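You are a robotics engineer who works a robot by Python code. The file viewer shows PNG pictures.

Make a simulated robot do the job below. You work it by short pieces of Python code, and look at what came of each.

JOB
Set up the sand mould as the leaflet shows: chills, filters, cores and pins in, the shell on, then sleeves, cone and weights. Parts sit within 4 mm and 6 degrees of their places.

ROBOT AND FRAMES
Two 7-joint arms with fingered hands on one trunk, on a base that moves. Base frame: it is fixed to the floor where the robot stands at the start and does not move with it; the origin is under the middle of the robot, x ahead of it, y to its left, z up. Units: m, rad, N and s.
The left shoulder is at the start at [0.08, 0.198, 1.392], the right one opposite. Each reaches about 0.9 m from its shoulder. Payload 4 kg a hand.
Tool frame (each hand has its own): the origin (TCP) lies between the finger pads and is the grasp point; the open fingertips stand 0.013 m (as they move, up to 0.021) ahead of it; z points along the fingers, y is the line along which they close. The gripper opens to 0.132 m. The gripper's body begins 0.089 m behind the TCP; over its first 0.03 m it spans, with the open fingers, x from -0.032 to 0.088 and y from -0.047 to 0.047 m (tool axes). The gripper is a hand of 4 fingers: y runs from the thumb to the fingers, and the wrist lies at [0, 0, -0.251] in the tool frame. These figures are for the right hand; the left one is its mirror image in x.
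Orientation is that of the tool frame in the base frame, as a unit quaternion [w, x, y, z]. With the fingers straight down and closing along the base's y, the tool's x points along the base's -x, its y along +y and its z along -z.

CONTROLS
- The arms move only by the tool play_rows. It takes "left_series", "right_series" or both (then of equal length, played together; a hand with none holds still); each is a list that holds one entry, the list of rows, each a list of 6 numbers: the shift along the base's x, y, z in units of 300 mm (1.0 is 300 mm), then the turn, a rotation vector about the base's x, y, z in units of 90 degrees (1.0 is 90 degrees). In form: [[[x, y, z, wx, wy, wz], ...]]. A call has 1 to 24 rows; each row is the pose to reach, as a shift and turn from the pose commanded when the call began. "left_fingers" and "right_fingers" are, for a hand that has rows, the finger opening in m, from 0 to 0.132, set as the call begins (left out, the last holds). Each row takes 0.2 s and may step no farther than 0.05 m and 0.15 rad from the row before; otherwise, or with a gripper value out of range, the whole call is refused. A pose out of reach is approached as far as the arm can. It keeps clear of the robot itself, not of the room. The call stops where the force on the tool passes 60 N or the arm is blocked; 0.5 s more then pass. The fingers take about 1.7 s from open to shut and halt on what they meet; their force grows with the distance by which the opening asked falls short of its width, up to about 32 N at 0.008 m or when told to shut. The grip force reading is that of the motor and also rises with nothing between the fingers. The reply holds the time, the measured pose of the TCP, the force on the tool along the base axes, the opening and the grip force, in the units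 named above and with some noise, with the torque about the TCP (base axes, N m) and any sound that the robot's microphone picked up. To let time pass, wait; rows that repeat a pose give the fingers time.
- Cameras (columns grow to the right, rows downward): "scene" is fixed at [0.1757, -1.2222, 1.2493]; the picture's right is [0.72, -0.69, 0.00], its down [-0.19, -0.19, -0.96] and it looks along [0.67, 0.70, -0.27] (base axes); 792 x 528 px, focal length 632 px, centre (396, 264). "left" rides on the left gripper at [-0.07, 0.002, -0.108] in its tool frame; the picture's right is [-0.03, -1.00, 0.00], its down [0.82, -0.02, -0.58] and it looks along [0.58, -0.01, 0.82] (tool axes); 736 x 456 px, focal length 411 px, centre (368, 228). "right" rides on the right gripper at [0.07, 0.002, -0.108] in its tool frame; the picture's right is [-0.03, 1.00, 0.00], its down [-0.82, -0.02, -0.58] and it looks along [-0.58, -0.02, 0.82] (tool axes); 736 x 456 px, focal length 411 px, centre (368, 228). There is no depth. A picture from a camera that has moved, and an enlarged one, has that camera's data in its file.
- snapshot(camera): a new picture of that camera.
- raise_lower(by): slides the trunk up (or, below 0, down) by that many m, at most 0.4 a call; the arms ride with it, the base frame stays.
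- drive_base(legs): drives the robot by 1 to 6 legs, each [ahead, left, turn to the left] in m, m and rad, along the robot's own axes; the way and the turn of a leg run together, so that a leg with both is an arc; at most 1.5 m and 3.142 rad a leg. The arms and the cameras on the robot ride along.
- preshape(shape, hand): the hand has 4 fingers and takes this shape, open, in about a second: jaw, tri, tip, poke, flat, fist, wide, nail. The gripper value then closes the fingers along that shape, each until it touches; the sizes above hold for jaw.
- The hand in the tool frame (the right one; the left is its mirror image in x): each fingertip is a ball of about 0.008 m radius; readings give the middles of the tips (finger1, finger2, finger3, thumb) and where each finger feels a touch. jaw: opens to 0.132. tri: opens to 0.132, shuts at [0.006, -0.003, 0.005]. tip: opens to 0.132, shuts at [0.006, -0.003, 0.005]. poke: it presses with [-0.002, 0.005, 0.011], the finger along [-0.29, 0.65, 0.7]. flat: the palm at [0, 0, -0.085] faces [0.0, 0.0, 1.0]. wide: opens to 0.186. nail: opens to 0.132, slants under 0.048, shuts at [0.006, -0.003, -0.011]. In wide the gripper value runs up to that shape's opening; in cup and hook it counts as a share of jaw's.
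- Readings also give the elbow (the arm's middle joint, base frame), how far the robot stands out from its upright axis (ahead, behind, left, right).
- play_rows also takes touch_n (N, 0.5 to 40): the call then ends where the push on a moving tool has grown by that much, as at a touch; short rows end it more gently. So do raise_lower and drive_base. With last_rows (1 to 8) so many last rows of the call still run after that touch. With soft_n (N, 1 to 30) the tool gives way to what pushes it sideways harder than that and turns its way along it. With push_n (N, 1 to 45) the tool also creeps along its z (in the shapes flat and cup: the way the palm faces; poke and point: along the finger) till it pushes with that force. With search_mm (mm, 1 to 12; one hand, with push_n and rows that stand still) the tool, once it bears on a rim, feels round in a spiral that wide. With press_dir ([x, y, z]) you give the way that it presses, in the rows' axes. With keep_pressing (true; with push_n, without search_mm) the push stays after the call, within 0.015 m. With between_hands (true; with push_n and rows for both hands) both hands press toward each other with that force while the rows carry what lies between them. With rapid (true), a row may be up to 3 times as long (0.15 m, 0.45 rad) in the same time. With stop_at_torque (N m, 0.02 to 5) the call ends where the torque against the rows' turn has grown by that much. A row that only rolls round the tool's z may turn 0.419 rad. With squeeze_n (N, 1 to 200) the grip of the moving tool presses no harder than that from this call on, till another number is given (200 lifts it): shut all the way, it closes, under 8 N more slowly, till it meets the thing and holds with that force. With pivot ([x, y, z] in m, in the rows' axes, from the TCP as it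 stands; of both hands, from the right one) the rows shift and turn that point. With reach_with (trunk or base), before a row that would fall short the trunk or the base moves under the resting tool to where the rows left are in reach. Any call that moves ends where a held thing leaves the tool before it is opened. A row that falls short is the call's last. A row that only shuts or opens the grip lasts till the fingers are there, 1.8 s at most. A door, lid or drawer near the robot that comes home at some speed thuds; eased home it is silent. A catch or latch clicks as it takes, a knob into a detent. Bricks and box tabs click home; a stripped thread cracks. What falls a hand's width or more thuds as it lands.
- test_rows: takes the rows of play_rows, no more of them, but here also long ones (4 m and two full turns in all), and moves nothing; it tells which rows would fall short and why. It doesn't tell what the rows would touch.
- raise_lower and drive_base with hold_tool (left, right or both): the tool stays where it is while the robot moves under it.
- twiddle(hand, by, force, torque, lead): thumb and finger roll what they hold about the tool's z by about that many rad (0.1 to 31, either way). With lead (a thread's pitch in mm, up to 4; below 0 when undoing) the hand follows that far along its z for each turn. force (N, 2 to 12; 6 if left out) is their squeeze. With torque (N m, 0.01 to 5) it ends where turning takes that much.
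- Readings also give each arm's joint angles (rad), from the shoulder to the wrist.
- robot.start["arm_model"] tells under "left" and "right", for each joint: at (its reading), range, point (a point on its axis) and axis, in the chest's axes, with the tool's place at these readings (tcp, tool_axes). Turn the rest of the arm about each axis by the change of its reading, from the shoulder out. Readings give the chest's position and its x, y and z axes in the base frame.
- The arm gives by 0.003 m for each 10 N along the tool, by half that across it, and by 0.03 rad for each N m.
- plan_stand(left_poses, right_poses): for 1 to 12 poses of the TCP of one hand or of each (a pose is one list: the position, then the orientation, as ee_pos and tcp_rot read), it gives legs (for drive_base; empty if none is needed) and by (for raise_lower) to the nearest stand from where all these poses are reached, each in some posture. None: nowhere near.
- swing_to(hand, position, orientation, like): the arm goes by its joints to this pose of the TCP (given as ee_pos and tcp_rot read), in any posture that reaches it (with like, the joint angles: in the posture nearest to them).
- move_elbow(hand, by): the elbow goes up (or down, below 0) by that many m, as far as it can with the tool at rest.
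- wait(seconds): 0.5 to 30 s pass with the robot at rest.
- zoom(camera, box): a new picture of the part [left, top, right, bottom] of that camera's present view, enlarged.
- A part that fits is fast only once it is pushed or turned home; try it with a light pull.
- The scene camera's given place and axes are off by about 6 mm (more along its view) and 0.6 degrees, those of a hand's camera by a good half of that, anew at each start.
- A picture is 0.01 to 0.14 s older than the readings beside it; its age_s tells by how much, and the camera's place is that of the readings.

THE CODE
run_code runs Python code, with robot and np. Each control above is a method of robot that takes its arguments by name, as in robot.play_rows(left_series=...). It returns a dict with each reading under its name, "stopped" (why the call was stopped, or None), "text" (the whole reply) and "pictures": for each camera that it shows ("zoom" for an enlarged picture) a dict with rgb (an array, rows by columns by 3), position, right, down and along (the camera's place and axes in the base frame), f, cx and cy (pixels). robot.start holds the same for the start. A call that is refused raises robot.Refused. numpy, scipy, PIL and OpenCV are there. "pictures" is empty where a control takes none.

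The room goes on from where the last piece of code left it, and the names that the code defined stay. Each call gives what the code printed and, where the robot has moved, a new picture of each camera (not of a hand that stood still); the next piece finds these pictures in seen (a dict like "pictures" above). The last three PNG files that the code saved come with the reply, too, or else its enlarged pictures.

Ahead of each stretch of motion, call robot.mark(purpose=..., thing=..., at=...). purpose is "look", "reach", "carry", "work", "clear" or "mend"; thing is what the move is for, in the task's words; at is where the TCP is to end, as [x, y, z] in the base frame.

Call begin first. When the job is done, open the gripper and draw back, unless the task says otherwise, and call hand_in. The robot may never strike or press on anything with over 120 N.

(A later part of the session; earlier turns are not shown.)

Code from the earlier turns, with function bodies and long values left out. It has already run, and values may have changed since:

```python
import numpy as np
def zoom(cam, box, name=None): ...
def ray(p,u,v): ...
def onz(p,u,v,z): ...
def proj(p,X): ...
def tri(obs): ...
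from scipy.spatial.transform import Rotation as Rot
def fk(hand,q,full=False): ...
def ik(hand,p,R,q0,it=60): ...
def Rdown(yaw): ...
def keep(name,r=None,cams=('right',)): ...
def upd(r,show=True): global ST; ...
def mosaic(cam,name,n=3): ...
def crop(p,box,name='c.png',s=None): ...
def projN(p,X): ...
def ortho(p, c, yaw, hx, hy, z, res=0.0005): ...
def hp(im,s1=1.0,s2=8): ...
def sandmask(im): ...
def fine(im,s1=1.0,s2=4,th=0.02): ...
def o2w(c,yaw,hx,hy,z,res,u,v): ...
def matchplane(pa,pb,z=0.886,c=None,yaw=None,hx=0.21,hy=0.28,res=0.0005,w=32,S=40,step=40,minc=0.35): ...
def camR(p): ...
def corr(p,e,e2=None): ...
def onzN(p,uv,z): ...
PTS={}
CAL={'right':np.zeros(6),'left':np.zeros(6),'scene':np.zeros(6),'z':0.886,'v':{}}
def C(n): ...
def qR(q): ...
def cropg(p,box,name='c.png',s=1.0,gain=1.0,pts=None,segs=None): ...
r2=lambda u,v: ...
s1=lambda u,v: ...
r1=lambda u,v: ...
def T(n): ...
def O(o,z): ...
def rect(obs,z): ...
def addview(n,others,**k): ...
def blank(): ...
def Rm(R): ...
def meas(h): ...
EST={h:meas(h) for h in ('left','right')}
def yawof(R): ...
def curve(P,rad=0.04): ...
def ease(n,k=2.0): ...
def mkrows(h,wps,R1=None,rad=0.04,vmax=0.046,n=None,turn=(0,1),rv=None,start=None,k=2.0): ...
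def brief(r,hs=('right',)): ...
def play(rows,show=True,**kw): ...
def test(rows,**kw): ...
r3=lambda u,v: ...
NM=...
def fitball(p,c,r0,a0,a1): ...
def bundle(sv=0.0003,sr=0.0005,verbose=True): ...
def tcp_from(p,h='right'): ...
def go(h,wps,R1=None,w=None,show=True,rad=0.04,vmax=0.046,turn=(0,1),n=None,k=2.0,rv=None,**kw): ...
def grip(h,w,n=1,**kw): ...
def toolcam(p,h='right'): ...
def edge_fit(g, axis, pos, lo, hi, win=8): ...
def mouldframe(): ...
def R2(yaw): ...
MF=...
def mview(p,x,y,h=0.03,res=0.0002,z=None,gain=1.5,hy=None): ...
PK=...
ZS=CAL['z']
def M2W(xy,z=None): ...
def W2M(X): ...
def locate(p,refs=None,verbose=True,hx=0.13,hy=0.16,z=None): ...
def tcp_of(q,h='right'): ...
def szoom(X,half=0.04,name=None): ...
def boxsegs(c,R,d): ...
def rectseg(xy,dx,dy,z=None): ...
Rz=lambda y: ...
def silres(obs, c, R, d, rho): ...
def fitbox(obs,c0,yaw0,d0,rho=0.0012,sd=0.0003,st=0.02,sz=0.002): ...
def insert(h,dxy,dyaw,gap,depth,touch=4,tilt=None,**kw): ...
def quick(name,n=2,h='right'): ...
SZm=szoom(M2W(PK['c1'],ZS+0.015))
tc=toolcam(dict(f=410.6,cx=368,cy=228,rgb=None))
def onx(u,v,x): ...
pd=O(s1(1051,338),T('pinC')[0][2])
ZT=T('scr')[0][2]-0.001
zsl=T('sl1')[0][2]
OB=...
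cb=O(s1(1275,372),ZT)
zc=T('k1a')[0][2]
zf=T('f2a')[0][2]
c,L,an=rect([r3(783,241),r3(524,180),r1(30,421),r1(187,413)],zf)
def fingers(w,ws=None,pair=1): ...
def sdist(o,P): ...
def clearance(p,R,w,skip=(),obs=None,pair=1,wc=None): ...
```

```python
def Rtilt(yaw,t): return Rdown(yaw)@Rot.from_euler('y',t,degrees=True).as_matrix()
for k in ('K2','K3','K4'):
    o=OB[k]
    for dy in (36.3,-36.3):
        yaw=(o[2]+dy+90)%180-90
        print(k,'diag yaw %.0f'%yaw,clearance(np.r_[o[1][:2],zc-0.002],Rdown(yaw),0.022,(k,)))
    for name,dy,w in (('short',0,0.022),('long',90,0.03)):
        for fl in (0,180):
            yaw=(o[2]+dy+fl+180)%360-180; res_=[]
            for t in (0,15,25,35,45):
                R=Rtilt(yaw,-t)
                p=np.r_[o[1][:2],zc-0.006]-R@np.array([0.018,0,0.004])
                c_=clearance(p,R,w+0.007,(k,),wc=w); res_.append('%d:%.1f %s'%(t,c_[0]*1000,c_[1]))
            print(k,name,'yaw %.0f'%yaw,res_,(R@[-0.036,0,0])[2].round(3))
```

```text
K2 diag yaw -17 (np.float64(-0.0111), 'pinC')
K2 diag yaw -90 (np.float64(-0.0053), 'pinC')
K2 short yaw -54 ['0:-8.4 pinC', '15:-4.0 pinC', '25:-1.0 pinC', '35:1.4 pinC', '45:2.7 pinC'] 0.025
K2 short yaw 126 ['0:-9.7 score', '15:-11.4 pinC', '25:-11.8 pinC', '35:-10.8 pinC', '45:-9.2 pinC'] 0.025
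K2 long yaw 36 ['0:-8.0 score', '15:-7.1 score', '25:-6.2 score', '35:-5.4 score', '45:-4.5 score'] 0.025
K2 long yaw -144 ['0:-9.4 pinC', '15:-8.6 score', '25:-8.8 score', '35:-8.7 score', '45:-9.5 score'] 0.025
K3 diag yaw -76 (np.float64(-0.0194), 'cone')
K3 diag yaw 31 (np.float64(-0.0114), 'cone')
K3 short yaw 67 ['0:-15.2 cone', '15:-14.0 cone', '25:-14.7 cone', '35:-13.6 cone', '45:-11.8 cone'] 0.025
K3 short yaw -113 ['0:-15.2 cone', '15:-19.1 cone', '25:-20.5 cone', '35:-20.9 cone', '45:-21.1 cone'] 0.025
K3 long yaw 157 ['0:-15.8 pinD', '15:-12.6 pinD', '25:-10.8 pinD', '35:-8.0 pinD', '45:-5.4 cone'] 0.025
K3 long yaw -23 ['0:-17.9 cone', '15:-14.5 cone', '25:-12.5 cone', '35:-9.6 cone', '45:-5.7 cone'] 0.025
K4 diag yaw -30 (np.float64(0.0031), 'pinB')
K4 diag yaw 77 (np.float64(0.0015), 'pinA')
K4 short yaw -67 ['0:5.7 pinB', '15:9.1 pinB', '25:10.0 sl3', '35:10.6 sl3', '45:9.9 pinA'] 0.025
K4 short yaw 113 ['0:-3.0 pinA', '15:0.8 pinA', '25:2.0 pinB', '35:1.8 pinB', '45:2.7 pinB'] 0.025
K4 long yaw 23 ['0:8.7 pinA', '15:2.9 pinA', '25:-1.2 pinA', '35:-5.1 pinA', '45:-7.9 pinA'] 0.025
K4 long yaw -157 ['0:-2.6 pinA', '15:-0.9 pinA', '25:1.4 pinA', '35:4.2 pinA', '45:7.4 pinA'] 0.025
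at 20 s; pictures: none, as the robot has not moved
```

```python
for z in (0.8935,0.8945): print(O(s1(1284,173),z), np.linalg.norm(O(s1(1178,168),z)-O(s1(1391,178),z))/2)
OB['cone']=('c',O(s1(1284,173),0.8945),0.0275)
def fingers(w,ws=None,pair=1):
    S=[]
    for sx in (1,-1):
        ww=w if (sx==pair or ws is None) else ws
        zt=0.005 if ww>0.02 else 0.002+0.15*ww
        for sy in (1,-1):
            P=np.array([[0.018*sx,sy*(ww/2+0.008),zt],[0.018*sx,sy*(0.023+ww*0.44 if ww<0.06 else 0.0494+(ww-0.06)*0.23),-0.016],[0.018*sx,sy*(0.038+min(ww,0.07)*0.27),-0.045],[0.018*sx,sy*0.036,-0.089]]); rr=[0.0083,0.0105,0.0115,0.012]
            for i in range(3):
                for t in np.linspace(0,1,6): S.append(np.r_[P[i]*(1-t)+P[i+1]*t,rr[i]*(1-t)+rr[i+1]*t])
    S.append([0.078,0,-0.116,0.024])
    return np.array(S)
for k in ('K2','K3'):
    o=OB[k]; print(k,[('%d'%y,)+tuple(map(str,clearance(np.r_[o[1][:2],zc-0.001],Rdown(y),0.026,(k,)))) for y in range(-90,90,10)])
def pinchpose(o,dy,x,pair,zp):
    tilt,roll,dyaw,off=x
    R=Rdown(o[2]+dy+dyaw)@Rot.from_euler('x',roll,degrees=True).as_matrix()@Rot.from_euler('y',-tilt*pair,degrees=True).as_matrix()
    c=np.r_[o[1][:2],zp]+Rdown(o[2]+dy)[:,0]*off
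    return c-R@np.array([0.018*pair,0,0.0045]),R
import itertools
for k in ('K2','K3'):
    o=OB[k]
    for dy,w in ((0,0.022),(180,0.022),(90,0.03),(270,0.03)):
        best=[]
        for x in itertools.product((0,15,25,35,45,55),(0,),(-8,0,8),(-0.004,0,0.004)):
            p,R=pinchpose(o,dy,x,-1,zc-0.0055); best.append((clearance(p,R,w+0.007,(k,),pair=-1,wc=w),x))
        best.sort(key=lambda b:-b[0][0]); print(k,'yaw %.0f'%((o[2]+dy+180)%360-180),w,[(float(b[0][0]),b[0][1],b[1]) for b in best[:4]])
```

```text
[ 0.9426 -0.6804  0.8935] 0.02953779188099381
[ 0.9404 -0.682   0.8945] 0.029454378086328798
K2 [('-90', '-0.0044', 'pinC'), ('-80', '-0.0099', 'pinC'), ('-70', '-0.0104', 'pinC'), ('-60', '-0.0092', 'pinC'), ('-50', '-0.0028', 'pinC'), ('-40', '-0.0003', 'pinC'), ('-30', '-0.0069', 'pinC'), ('-20', '-0.0101', 'pinC'), ('-10', '-0.0102', 'pinC'), ('0', '-0.0068', 'score'), ('10', '-0.006', 'score'), ('20', '-0.0025', 'pinD'), ('30', '-0.0007', 'pinD'), ('40', '-0.0012', 'score'), ('50', '-0.0054', 'score'), ('60', '-0.0068', 'score'), ('70', '-0.0066', 'score'), ('80', '-0.0038', 'score')]
K3 [('-90', '-0.0092', 'cone'), ('-80', '-0.0132', 'cone'), ('-70', '-0.0147', 'cone'), ('-60', '-0.014', 'cone'), ('-50', '-0.0112', 'cone'), ('-40', '-0.0076', 'pinD'), ('-30', '-0.0023', 'pinD'), ('-20', '0.003', 'pinD'), ('-10', '0.0073', 'pinD'), ('0', '0.0104', 'cone'), ('10', '0.0072', 'cone'), ('20', '0.0027', 'cone'), ('30', '-0.0027', 'cone'), ('40', '-0.0092', 'cone'), ('50', '-0.0132', 'cone'), ('60', '-0.0148', 'cone'), ('70', '-0.0133', 'cone'), ('80', '-0.0113', 'cone')]
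K2 yaw -54 0.022 [(-0.0, 'pinC', (55, 0, 8, -0.004)), (-0.0011, 'pinC', (45, 0, 8, -0.004)), (-0.0023, 'pinC', (55, 0, 8, 0)), (-0.0027, 'pinC', (35, 0, 8, -0.004))]
K2 yaw 126 0.022 [(0.0052, 'pinC', (45, 0, 0, -0.004)), (0.0039, 'pinC', (35, 0, 0, -0.004)), (0.0033, 'pinC', (25, 0, 0, -0.004)), (0.0033, 'pinC', (45, 0, 0, 0))]
K2 yaw 36 0.03 [(-0.0051, 'pinD', (55, 0, -8, -0.004)), (-0.0054, 'pinD', (25, 0, -8, -0.004)), (-0.0059, 'score', (15, 0, -8, -0.004)), (-0.0063, 'pinC', (0, 0, 8, 0))]
K2 yaw -144 0.03 [(0.0027, 'score', (55, 0, 8, -0.004)), (0.0025, 'score', (45, 0, 8, -0.004)), (0.002, 'score', (35, 0, 8, -0.004)), (0.0009, 'score', (25, 0, 8, -0.004))]
K3 yaw 67 0.022 [(-0.0072, 'pinD', (0, 0, 0, 0.004)), (-0.0095, 'cone', (0, 0, 8, 0.004)), (-0.0101, 'pinD', (0, 0, 0, 0)), (-0.0101, 'pinD', (15, 0, -8, 0.004))]
K3 yaw -113 0.022 [(-0.0074, 'cone', (25, 0, 8, 0.004)), (-0.0074, 'cone', (35, 0, 8, 0.004)), (-0.0075, 'cone', (45, 0, 0, 0.004)), (-0.0078, 'cone', (45, 0, -8, 0))]
K3 yaw 157 0.03 [(0.0036, 'pinD', (45, 0, 8, -0.004)), (0.0017, 'cone', (35, 0, 8, -0.004)), (0.0017, 'cone', (45, 0, 8, 0)), (0.0017, 'pinB', (55, 0, 8, 0.004))]
K3 yaw -23 0.03 [(0.001, 'cone', (45, 0, 8, 0)), (0.0001, 'pinD', (35, 0, 8, -0.004)), (-0.0011, 'cone', (45, 0, 8, -0.004)), (-0.0016, 'pinD', (45, 0, 8, 0.004))]
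at 20 s; pictures: none, as the robot has not moved
```

```python
o=OB['K4']; print([('%d'%y,)+tuple(map(str,clearance(np.r_[o[1][:2],zc-0.001],Rdown(y),0.028,('K4',)))) for y in range(-90,90,10)])
def test(rows,**kw):
    r=robot.test_rows(**{h+'_series':[np.round(v,6).tolist()] for h,v in rows.items()},**kw); t=r['text'].split('\n')
    ok=t[0].startswith('every row is in reach')
    if not ok: print(r['text'])
    return ok
def go(h,wps,R1=None,w=None,show=True,rad=0.04,vmax=0.046,turn=(0,1),n=None,k=2.0,rv=None,pre=None,dry=False,**kw):
    if pre is not None:
        pre=np.array(pre,float); st=(EST[h][0]+pre[-1],EST[h][1])
        rows=mkrows(h,wps,R1,rad=rad,vmax=vmax,turn=turn,n=n,k=k,rv=rv,start=st); rows[:,:3]+=pre[-1]/0.3
        rows=np.vstack([np.c_[pre/0.3,np.zeros((len(pre),3))],rows])
    else: rows=mkrows(h,wps,R1,rad=rad,vmax=vmax,turn=turn,n=n,k=k,rv=rv)
    assert len(rows)<=24,len(rows)
    ok=test({h:rows})
    if dry: print('rows',len(rows),'ok',ok); return
    assert ok
    if w is not None: kw[h+'_fingers']=w
    return play({h:rows},show=show,**kw)
blank()
```

```text
[('-90', '0.0026', 'pinB'), ('-80', '0.0015', 'pinB'), ('-70', '0.0038', 'pinB'), ('-60', '0.0046', 'sl3'), ('-50', '0.0042', 'sl3'), ('-40', '0.0031', 'pinB'), ('-30', '0.0015', 'pinB'), ('-20', '0.0031', 'pinB'), ('-10', '0.0073', 'pinB'), ('0', '0.0073', 'pinA'), ('10', '0.0023', 'pinA'), ('20', '-0.0002', 'pinA'), ('30', '0.0008', 'pinA'), ('40', '0.0046', 'pinA'), ('50', '0.009', 'pinA'), ('60', '0.0035', 'pinA'), ('70', '0.0003', 'pinA'), ('80', '0.0001', 'pinA')]
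at 20 s; pictures: z.png
```

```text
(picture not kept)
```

```python
p0=EST['right'][0]
robot.mark(purpose='clear',thing='first chill',at=(p0+[0,0,0.003]).tolist())
r=play({'right':np.array([[0,0,0.001/0.3,0,0,0],[0,0,0.002/0.3,0,0,0],[0,0,0.003/0.3,0,0,0]])},right_fingers=0.03)
p0=EST['right'][0]; g=np.r_[OB['K4'][1][:2],zc-0.0015]
robot.mark(purpose='reach',thing='second chill',at=g.tolist())
r=go('right',[[p0[0],p0[1],0.945],[g[0],g[1],0.945],g+[0,0,0.045]],Rdown(55),rad=[0.03,0.03])
SZm=szoom(M2W(PK['c1'],ZS+0.015)); 
cc=M2W(PK['c1'],ZS-0.004)
cropg(SZm,[296,164,496,364],'e.png',3,1.8,segs=boxsegs(cc,Rz(MF[1]+90),(0.03,0.022,0.032)));
```

```text
t 20.8 stopped: None
right [ 0.7995 -0.2464  0.903 ] yaw 47.6 zax [ 0.001 -0.002 -1.   ] F [0.0, 0.2, -0.1] T [-0.03, 0.0, 0.02] w 0.0316 gf 0.0
{"right joints allow a turn about the tool's z of": [3.142, -3.316], 'stops so far': 1}
t 23.5 stopped: None
right [ 0.8826 -0.587   0.9119] yaw 54.9 zax [ 0.004  0.005 -1.   ] F [0.5, -0.5, 0.7] T [0.04, 0.0, -0.01] w 0.0299 gf 0.1
{"right joints allow a turn about the tool's z of": [3.84, -2.443], 'stops so far': 1}
at 24 s; pictures: scene, right, e.png
```

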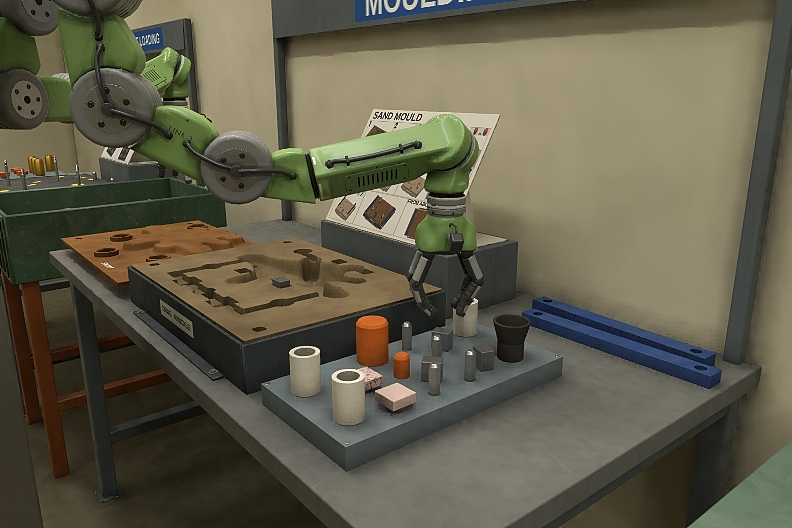

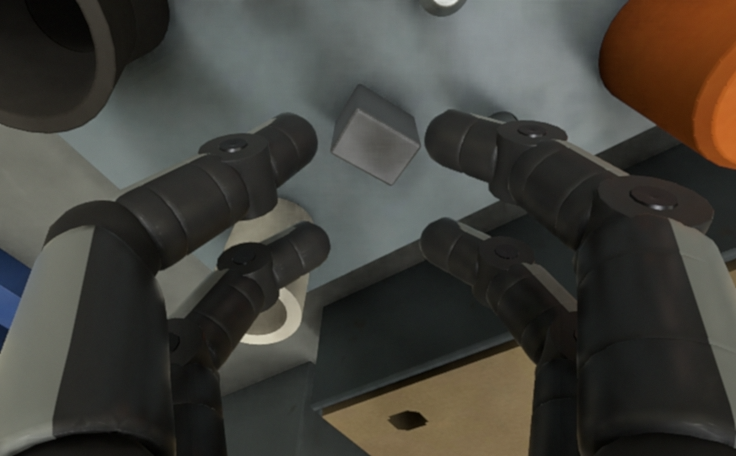

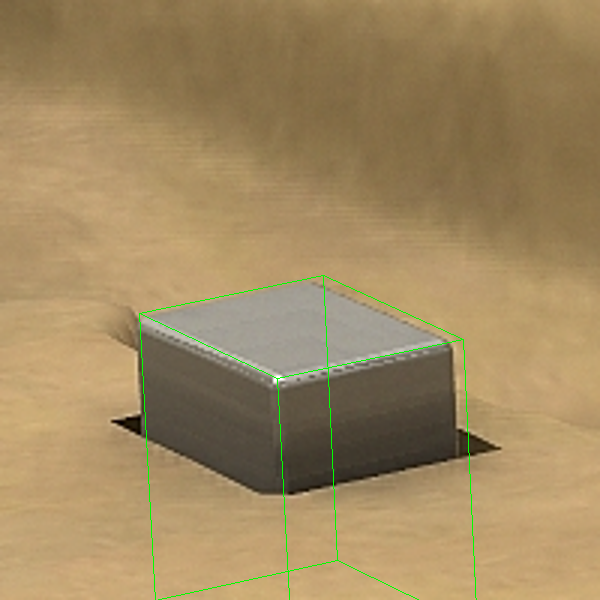

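```python
def handcam(p,h='right',wcam=0.4):
    # calibrated camera, its pose blended from the picture's data and the estimated TCP
    q=corr(dict(p,cam=h),CAL[h]); tc=corr(NM[h],CAL[h]); pe,Re=EST[h]
    pos=pe+Re@tc['position']; R=Re@camR(tc)
    R=Rot.from_rotvec(wcam*Rot.from_matrix(camR(q)@R.T).as_rotvec()).as_matrix()@R; pos=pos+wcam*(q['position']-pos)
    q.update(position=pos,right=R[:,0],down=R[:,1],along=R[:,2]); return q
p=zoom('right',[300,60,460,200]); H=handcam(p); print(tcp_of(corr(dict(p,cam='right'),CAL['right']))[0],EST['right'][0])
cropg(H,[0,0,736,456],'c.png',1,1.3,segs=boxsegs(np.r_[OB['K4'][1][:2],zc-0.016],Rz(OB['K4'][2]),(0.03,0.022,0.032)));
```

```text
[ 0.8836 -0.5859  0.9107] [ 0.8826 -0.587   0.9119]
at 24 s; pictures: c.png
```

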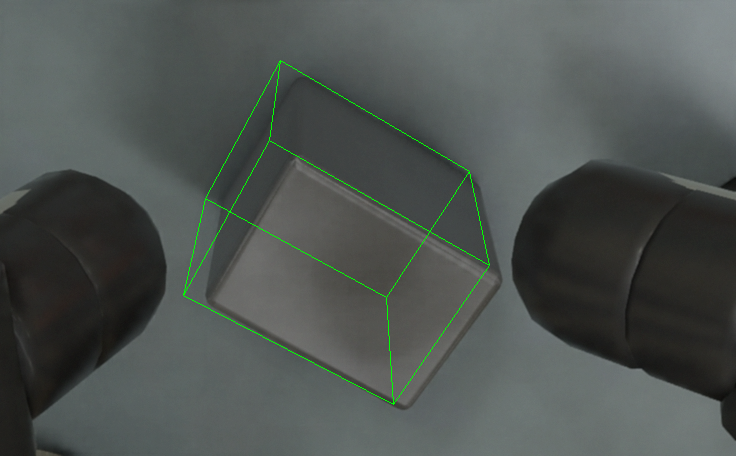

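```python
def play(rows,show=True,**kw):
    args={h+'_series':[np.round(v,6).tolist()] for h,v in rows.items()}
    r=robot.play_rows(**args,**kw); upd(r,False)
    for h,v in rows.items():
        pm,Rm_=meas(h); p0,R0_=EST[h]; v=np.array(v)
        if h in r.get('pictures',{}):
            pc,Rc=tcp_from(r['pictures'][h],h); pm=0.5*(pm+pc)
        pp=p0+v[-1,:3]*0.3; Rp=Rot.from_rotvec(v[-1,3:]*np.pi/2).as_matrix()@R0_
        if r.get('stopped') or np.linalg.norm(pp-pm)>0.004 or any(k in kw for k in ('push_n','soft_n','pivot')): EST[h]=(pm,Rm_)
        else: EST[h]=(0.7*pp+0.3*pm,Rot.from_rotvec(0.5*Rot.from_matrix(Rm_@Rp.T).as_rotvec()).as_matrix()@Rp)
    if show: brief(r,tuple(rows))
    return r
def brief(r,hs=('right',)):
    print('t',r.get('t'),'stopped:',r.get('stopped'))
    for h in hs:
        R=qR(r[h+'_tcp_rot'])
        print(h,np.array(r[h+'_ee_pos']),'est',EST[h][0],'yaw %.1f'%yawof(R),'zax',R[:,2].round(3),'F',r[h+'_force'],r.get(h+'_mean force',''),'T',r[h+'_ft_torque'],'w',r[h+'_gripper_width'],'gf',r[h+'_finger_force'])
        if h+'_touch' in r: print(' touch',r[h+'_touch'])
    std={'stopped','text','t','pictures','trunk travel left (down, up)','robot x, y, heading','stands out','chest position','chest axes','stops so far'}|{a+b for a in ('left_','right_') for b in ('ee_pos','tcp_rot','force','ft_torque','gripper_width','finger_force','shape','fingertips','joint angles','elbow','touch','mean force')}
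    ex={k:v for k,v in r.items() if k not in std and 'joints allow' not in k and not k.startswith('stopped')}
    if ex: print(ex)
EST['right']=(np.array([0.8838,-0.586,0.9105]),EST['right'][1]); H=handcam(p,wcam=0)
P=onzN(H,[(294,153),(503,280),(404,412),(204,301)],zc); print(P.mean(0),np.linalg.norm(P-np.roll(P,-1,0),axis=1))
g=np.r_[P.mean(0)[:2],zc-0.0015]
r=go('right',[g+[0,0,0.02],g],Rdown(55),vmax=0.02,rad=0.01)
r=grip('right',0.0,squeeze_n=14)
p=zoom('right',[230,80,510,290],'c.png')
```

```text
[ 0.8845 -0.5832  0.8656] [0.0292 0.0214 0.0291 0.0214]
t 24.7 stopped: None
right [ 0.8854 -0.5828  0.8615] est [ 0.8847 -0.583   0.8633] yaw 55.2 zax [-0.005 -0.003 -1.   ] F [-1.4, 0.1, -0.1]  T [-0.01, 0.04, -0.02] w 0.0299 gf 0.2
t 26.0 stopped: None
right [ 0.8853 -0.5829  0.8618] est [ 0.8849 -0.583   0.8628] yaw 55.2 zax [-0.003 -0.004 -1.   ] F [0.5, 0.2, 0.4] [-0.05, -0.15, 0.27] T [-0.03, -0.03, -0.02] w 0.008 gf 0.2
[[0.0179, 0.0093, 0.0046], [-0.0179, 0.0134, 0.0052], [-0.0187, -0.0093, 0.0044], [0.0187, -0.014, 0.0059]]
at 26 s; pictures: scene, right, c.png
```

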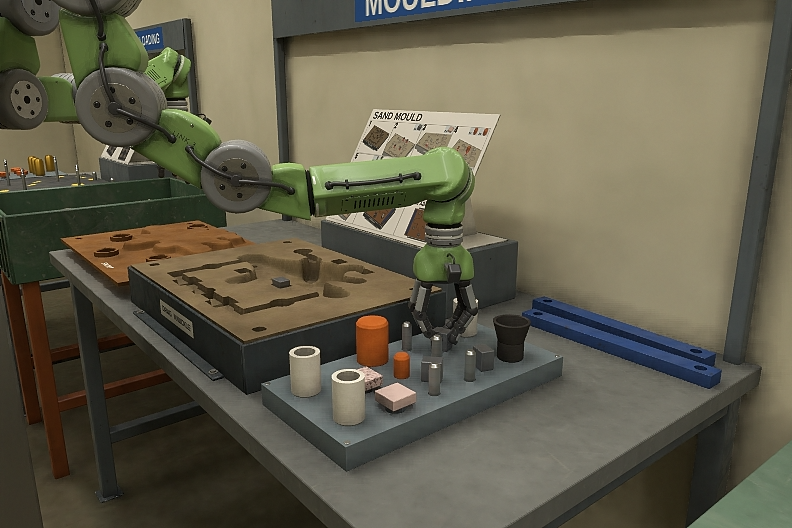

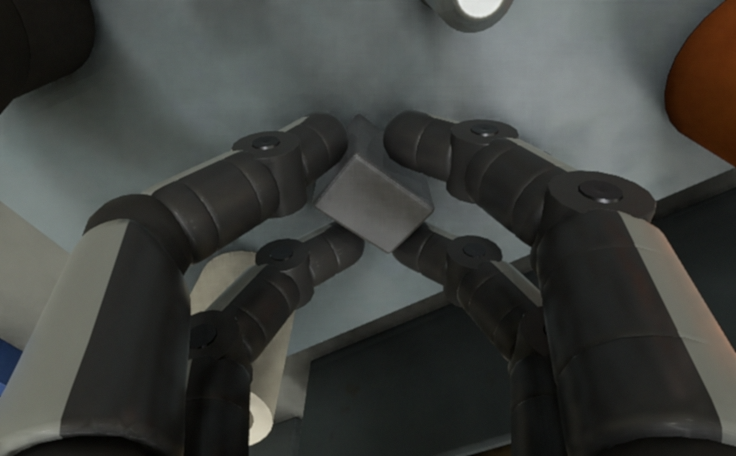

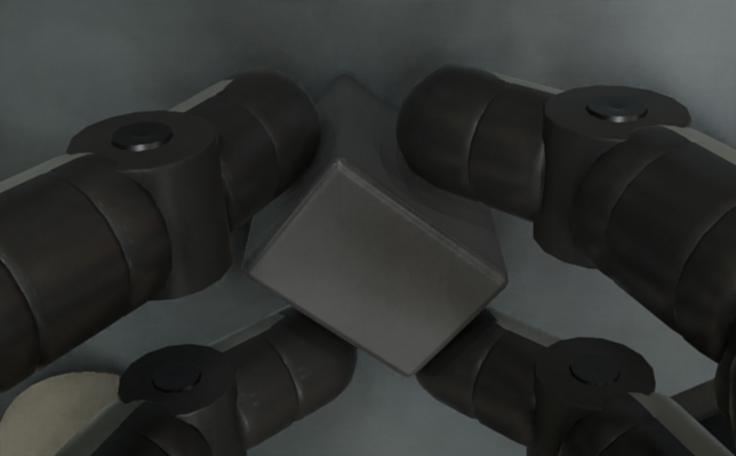

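```python
r=grip('right',0.0,n=3,squeeze_n=14)
p=zoom('right',[230,80,510,290],'c.png')
```

```text
t 27.6 stopped: None
right [ 0.885  -0.584   0.8635] est [ 0.8849 -0.5833  0.863 ] yaw 55.2 zax [-0.003 -0.004 -1.   ] F [0.6, -0.1, -1.1] [0.05, 0.09, -0.04] T [0.04, -0.01, 0.02] w 0.0057 gf 10.2
 touch [[0.0136, 0.0011, 0.0037], [-0.0158, 0.007, 0.0038], [-0.0138, 0.0002, 0.0046], [0.0146, -0.0066, 0.0054]]
[[0.0179, 0.0049, 0.0036], [-0.0181, 0.0105, 0.0044], [-0.0184, -0.004, 0.0043], [0.0194, -0.0108, 0.005]]
at 28 s; pictures: scene, c.png
```

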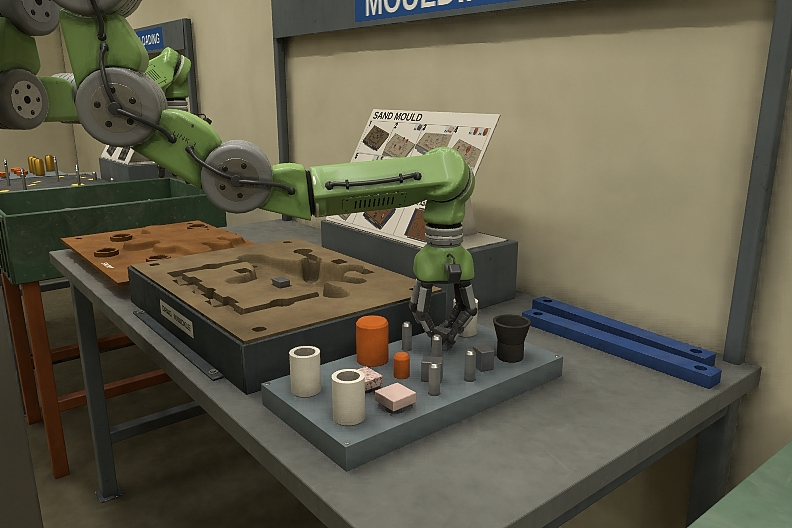

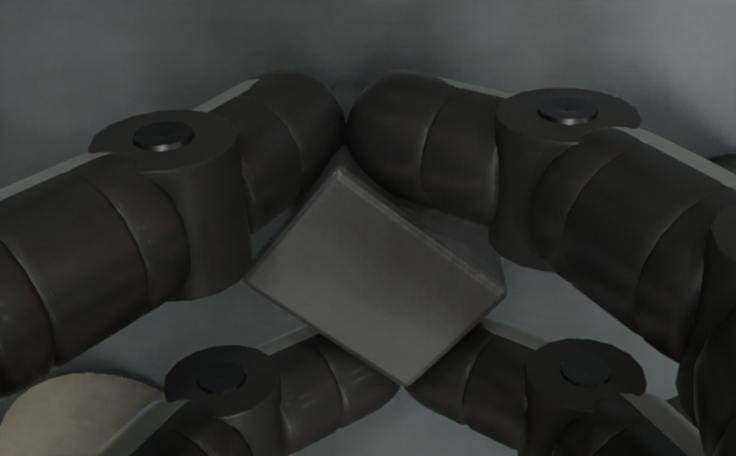

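```python
tc=toolcam(p); P=onzN(tc,[(337,168),(507,291),(405,388),(244,278)],-0.0026); e=np.roll(P,-1,0)-P; print(P.mean(0),np.linalg.norm(e,axis=1))
el=e[0]-e[2]; th=np.degrees(np.arctan2(el[1],-el[0])); print('theta',th)
tg=M2W(PK['c3'],ZS+0.0295+0.009)
robot.mark(purpose='carry',thing='second chill',at=tg.tolist())
p0=EST['right'][0]
r=go('right',[[p0[0],p0[1],0.95],[tg[0],tg[1],0.95],tg],Rdown(MF[1]+90-th),rad=[0.035,0.03],turn=(0.2,0.9),pre=[[0,0,0.005]])
H=locate(quick('h4',3)); pt,Rt=tcp_of(H); print(pt,yawof(Rt),Rt[:,2])
SZm=szoom(M2W(PK['c3'],ZS+0.015))
c0=pt+Rt@np.array([*P.mean(0)[:2],-0.0026+0.016])
sg=boxsegs(c0,Rz(yawof(Rt)+th),(0.03,0.022,0.032))+rectseg(PK['c3'],0.0275,0.035)
cropg(SZm,[296,164,496,364],'d.png',4,1.8,segs=sg)
cropg(H,[900,250,1350,800],'c.png',1.6,1.8,segs=sg);
```

```text
[-0.0009  0.0002 -0.0026] [0.0293 0.0218 0.0294 0.0208]
theta 48.884551247310775
t 31.6 stopped: None
right [ 0.9862 -0.1947  0.9247] est [ 0.9853 -0.1929  0.9242] yaw 36.5 zax [ 0.002  0.001 -1.   ] F [0.3, -0.5, -0.4]  T [0.01, 0.0, 0.02] w 0.0062 gf 14.6
 touch [[0.0154, -0.0001, 0.0038], [-0.015, 0.0063, 0.0033], [-0.0149, -0.0001, 0.0028], [0.0154, -0.0074, 0.0035]]
locate n 2 corr [-0.2 -0.4 -0.2 -0.2  0.1  0.1] rms 6e-05
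[ 0.987  -0.1957  0.9246] 36.43667010931933 [ 0.0013  0.002  -1.    ]
at 32 s; pictures: scene, right, d.png, c.png
```

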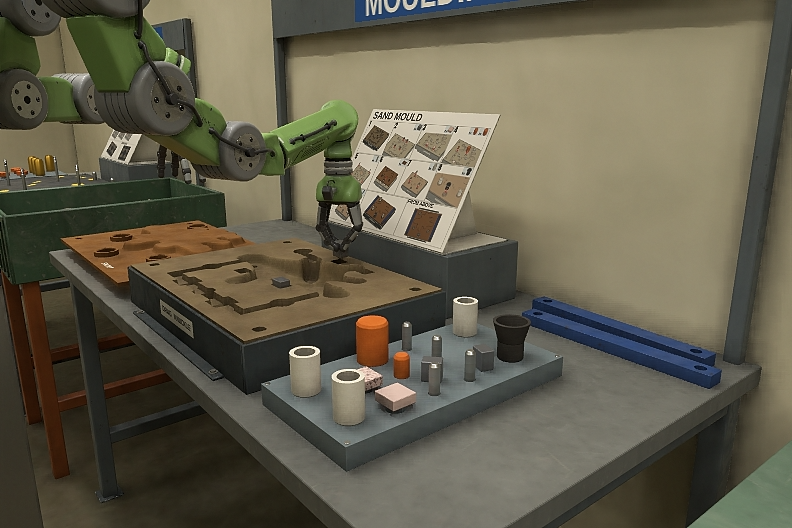

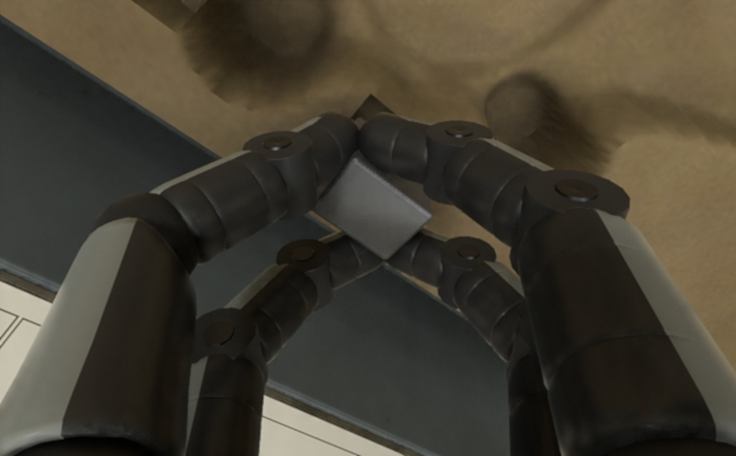

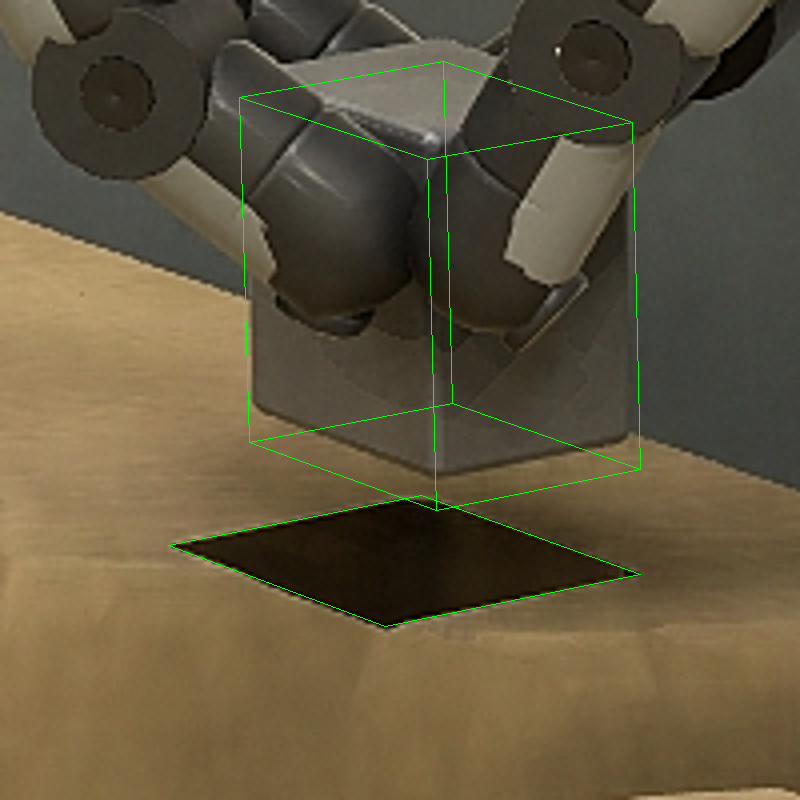

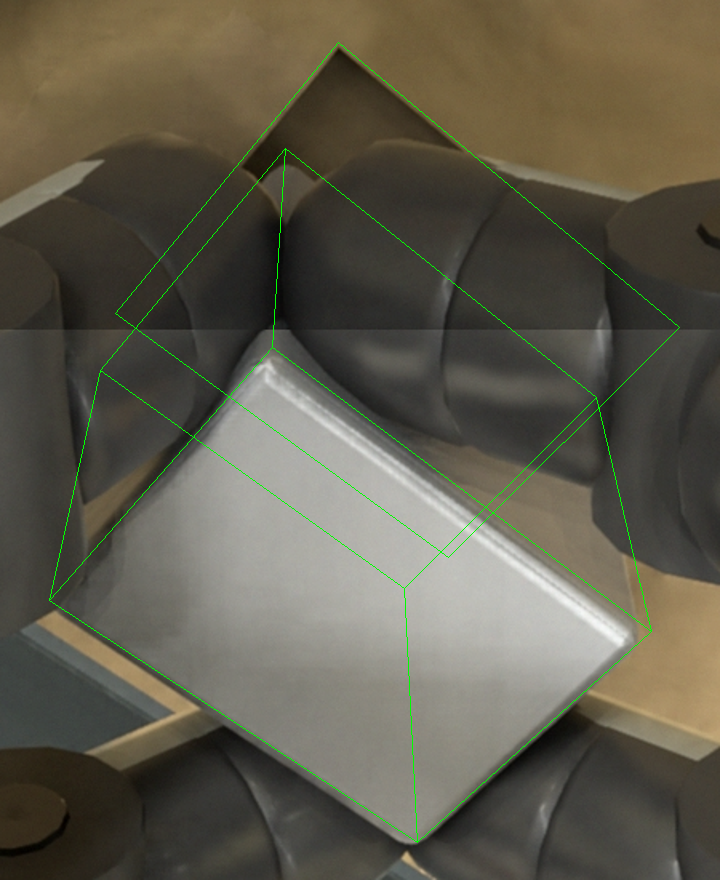

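```python
us=np.array([(250,310),(251,400),(627,200),(629,425),(270,416),(420,470),(460,471),(610,441),(300,63),(420,41)])/4+[296,164]
uh=np.array([(65,617),(390,836),(440,822),(625,657),(285,164),(620,545),(633,610)])/1.6+[900,250]
c,R,d=fitbox([(SZm,us),(H,uh)],c0,yawof(Rt)+th,(0.03,0.022,0.032),sd=0.0002)
bot=c-R[:,2]*d[2]/2; yw=np.degrees(np.arctan2(R[1,0],R[0,0])); print('bottom in mould',W2M(bot)-PK['c3'],bot[2]-ZS,'tcp above bottom',pt[2]-bot[2])
depth=bot[2]-ZS; depth=min(0.02,0.0135-(pt[2]-bot[2])+0.0)*-1 if False else (pt[2]-bot[2])-0.0135
print('depth',depth)
EST['right']=(pt,Rt)
robot.mark(purpose='carry',thing='second chill',at=M2W(PK['c3'],ZS+0.0135).tolist())
r=insert('right',M2W(PK['c3'])-bot,MF[1]+90-yw,bot[2]-ZS,depth,touch=6)
SZm=szoom(M2W(PK['c3'],ZS+0.015)); cropg(SZm,[296,164,496,364],'e.png',3,1.8);
```

```text
box c [ 0.987  -0.1956  0.9141] yaw 85.1 tilt [0.5 0.4] d [0.0296 0.022  0.0318] res 6e-05
bottom in mould [ 0.0022 -0.0031] 0.012764238461496213 tcp above bottom 0.02641100180560252
depth 0.012911001805602519
t 33.1 stopped: None
right [ 0.9859 -0.1894  0.8991] est [ 0.9853 -0.1915  0.899 ] yaw 36.5 zax [ 0.  0. -1.] F [-0.3, -2.3, -0.3]  T [-0.03, 0.0, 0.02] w 0.0066 gf 14.5
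 touch [[0.0157, 0.0, 0.0039], [-0.0155, 0.0055, 0.0024], [-0.0153, 0.0, 0.0036], [0.0153, -0.0069, 0.0039]]
went down 0.0255 of 0.0257
at 33 s; pictures: scene, right, e.png
```

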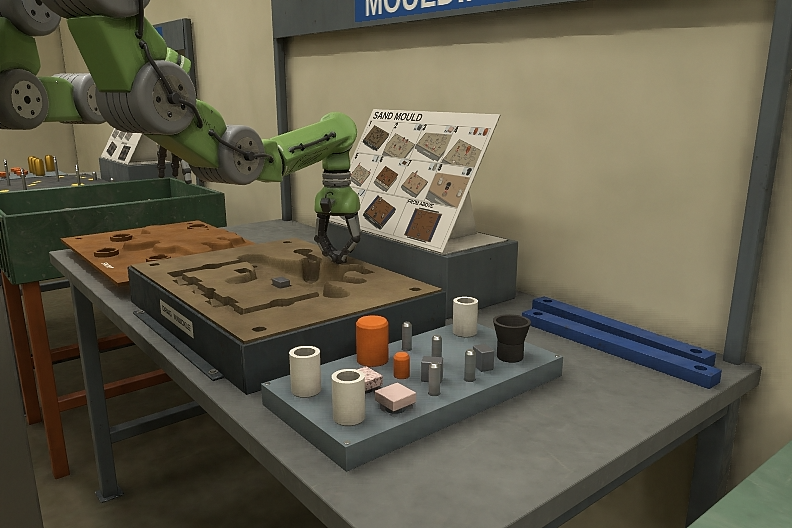

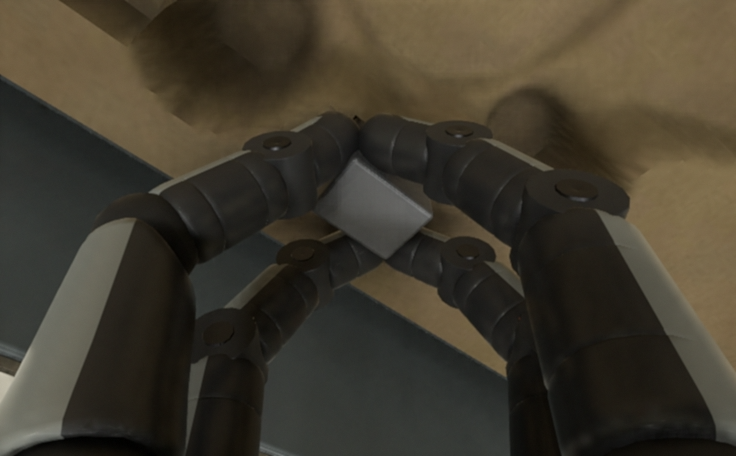

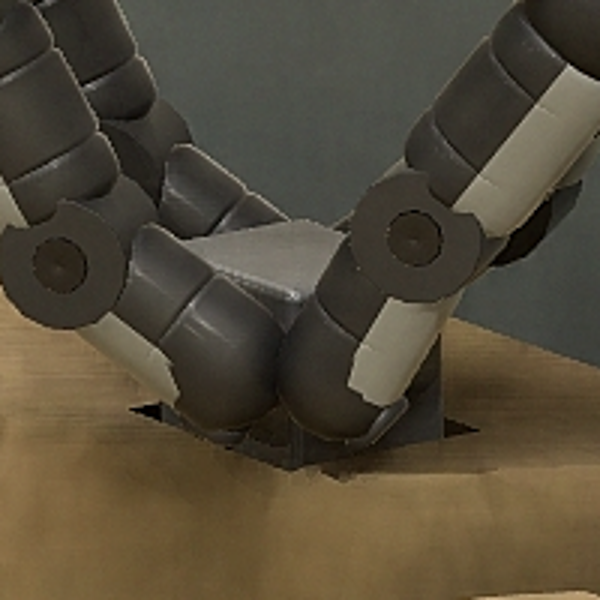

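```python
def release(h,w,thing,up=0.003,n=3):
    p0=EST[h][0]; robot.mark(purpose='clear',thing=thing,at=(p0+[0,0,up]).tolist())
    return play({h:np.array([[0,0,up*(i+1)/n/0.3,0,0,0] for i in range(n)])},show=False,**{h+'_fingers':w})
release('right',0.03,'second chill')
p0=EST['right'][0]; g=np.r_[OB['K3'][1][:2],zc]+[0,0.001,0]
del OB['K4']; print(clearance(g,Rdown(9),0.03,('K3',)))
robot.mark(purpose='reach',thing='third chill',at=g.tolist())
r=go('right',[[p0[0],p0[1],0.945],[g[0],g[1],0.945],g],Rdown(9),rad=[0.03,0.03],turn=(0.05,0.8),k=3)
SZm=szoom(M2W(PK['c3'],ZS+0.015)); cc=M2W(PK['c3'],ZS-0.004)
cropg(SZm,[296,164,496,364],'e.png',2,1.8,segs=boxsegs(cc,Rz(MF[1]+90),(0.03,0.022,0.032)))
p=zoom('right',[230,80,510,290],'c.png')
```

```text
(np.float64(0.0073), 'cone')
t 38.4 stopped: None
right [ 0.8771 -0.6758  0.8664] est [ 0.8766 -0.6769  0.8658] yaw 9.2 zax [ 0.  0. -1.] F [-0.8, 0.2, -0.4]  T [-0.01, 0.0, -0.01] w 0.0308 gf 0.1
at 38 s; pictures: scene, right, e.png, c.png
```

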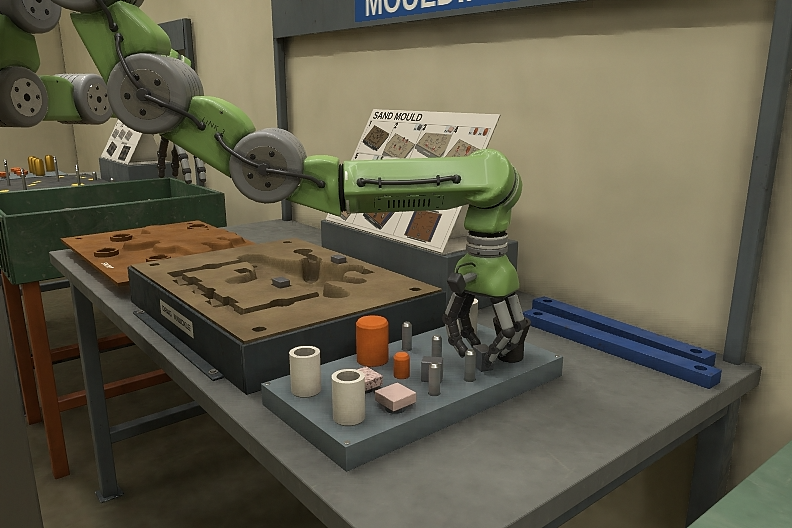

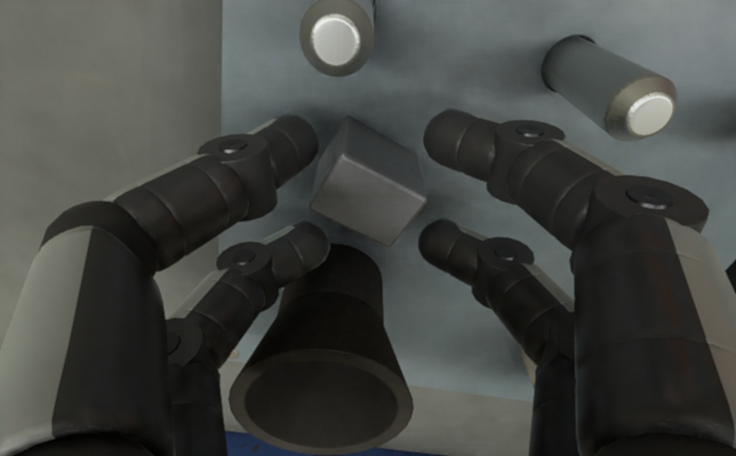

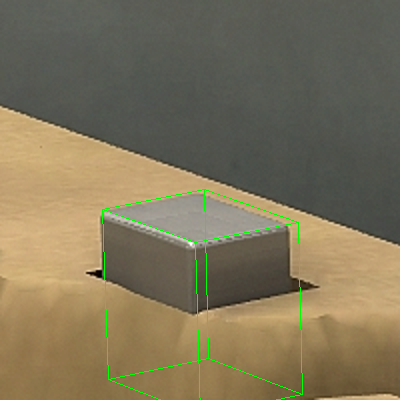

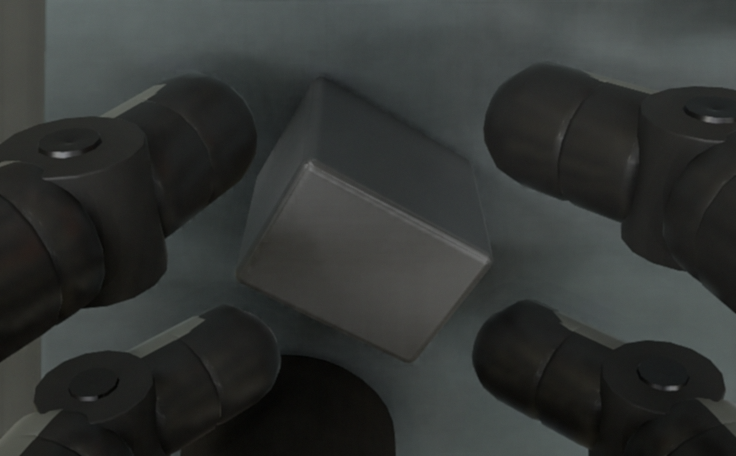

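```python
r=grip('right',0.0,n=3,squeeze_n=14)
p=zoom('right',[230,80,510,290],'c.png')
```

```text
t 40.4 stopped: None
right [ 0.8752 -0.6743  0.8651] est [ 0.8762 -0.6761  0.8656] yaw 9.2 zax [-0.002 -0.    -1.   ] F [-0.1, 0.1, -0.3] [-0.13, 0.07, 0.13] T [0.02, 0.0, -0.02] w 0.0087 gf 10.1
 touch [[0.0143, -0.0013, 0.0044], [-0.0148, 0.003, 0.004], [-0.0141, -0.0008, 0.0036], [0.0142, -0.0107, 0.0033]]
[[0.018, 0.0026, 0.0046], [-0.0177, 0.0081, 0.0034], [-0.0179, -0.0056, 0.0039], [0.0184, -0.0139, 0.0044]]
at 40 s; pictures: scene, right, c.png
```

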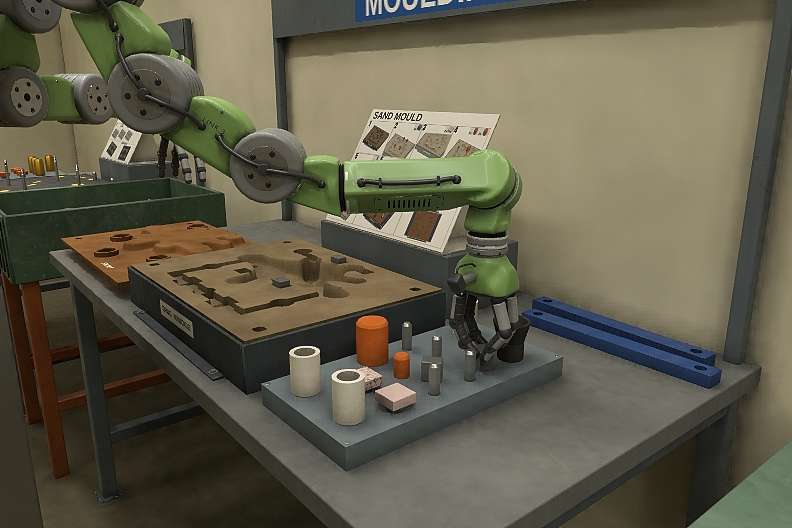

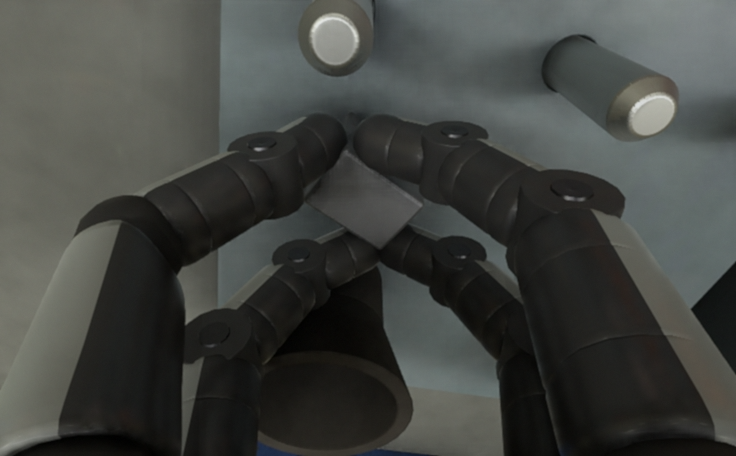

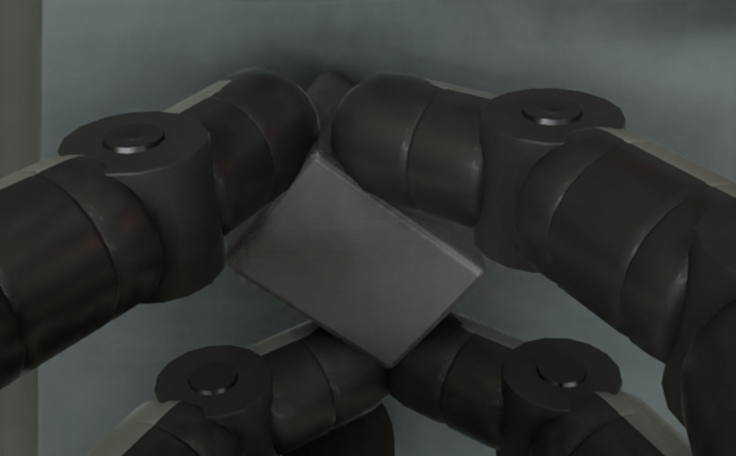

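```python
tc=toolcam(p); P=onzN(tc,[(314,150),(486,271),(391,370),(226,258)],-0.0005); e=np.roll(P,-1,0)-P; print(P.mean(0),np.linalg.norm(e,axis=1))
el=e[0]-e[2]; th=np.degrees(np.arctan2(el[1],-el[0])); print('theta',th)
R1=Rdown(MF[1]+90-th); tg=M2W(PK['c4'],ZS+0.031+0.009)-R1@np.array([*P.mean(0)[:2],0])
robot.mark(purpose='carry',thing='third chill',at=tg.tolist())
p0=EST['right'][0]
r=go('right',[[p0[0],p0[1],0.955],[tg[0],tg[1],0.955],tg],R1,rad=[0.03,0.03],turn=(0.2,0.9),pre=[[0,0,0.005]])
H=locate(quick('h5',3)); pt,Rt=tcp_of(H); print(pt,yawof(Rt),Rt[:,2])
SZm=szoom(M2W(PK['c4'],ZS+0.015))
c0=pt+Rt@np.array([*P.mean(0)[:2],-0.002+0.016])
sg=boxsegs(c0,Rz(yawof(Rt)+th),(0.03,0.022,0.032))+rectseg(PK['c4'],0.0275,0.035)
cropg(SZm,[296,164,496,364],'d.png',4,1.8,segs=sg)
cropg(H,[900,250,1350,800],'c.png',1.6,1.8,segs=sg);
```

```text
[ 0.0009 -0.0023 -0.0005] [0.0291 0.0215 0.0299 0.0202]
theta 49.47326881197728
t 44.4 stopped: None
right [ 0.9739 -0.2856  0.923 ] est [ 0.9738 -0.2864  0.9247] yaw 35.7 zax [ 0.001  0.003 -1.   ] F [1.1, -0.2, -1.9]  T [-0.01, 0.02, 0.03] w 0.0086 gf 14.2
 touch [[0.0139, -0.0009, 0.0046], [-0.0146, 0.0037, 0.0038], [-0.0152, -0.0009, 0.0043], [0.0162, -0.0103, 0.0035]]
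locate n 15 corr [-1.2 -0.1 -0.2  0.2  0.3 -0.6] rms 6e-05
[ 0.9729 -0.2862  0.9233] 35.62557731284504 [ 0.0022  0.0018 -1.    ]
at 44 s; pictures: scene, right, d.png, c.png
```

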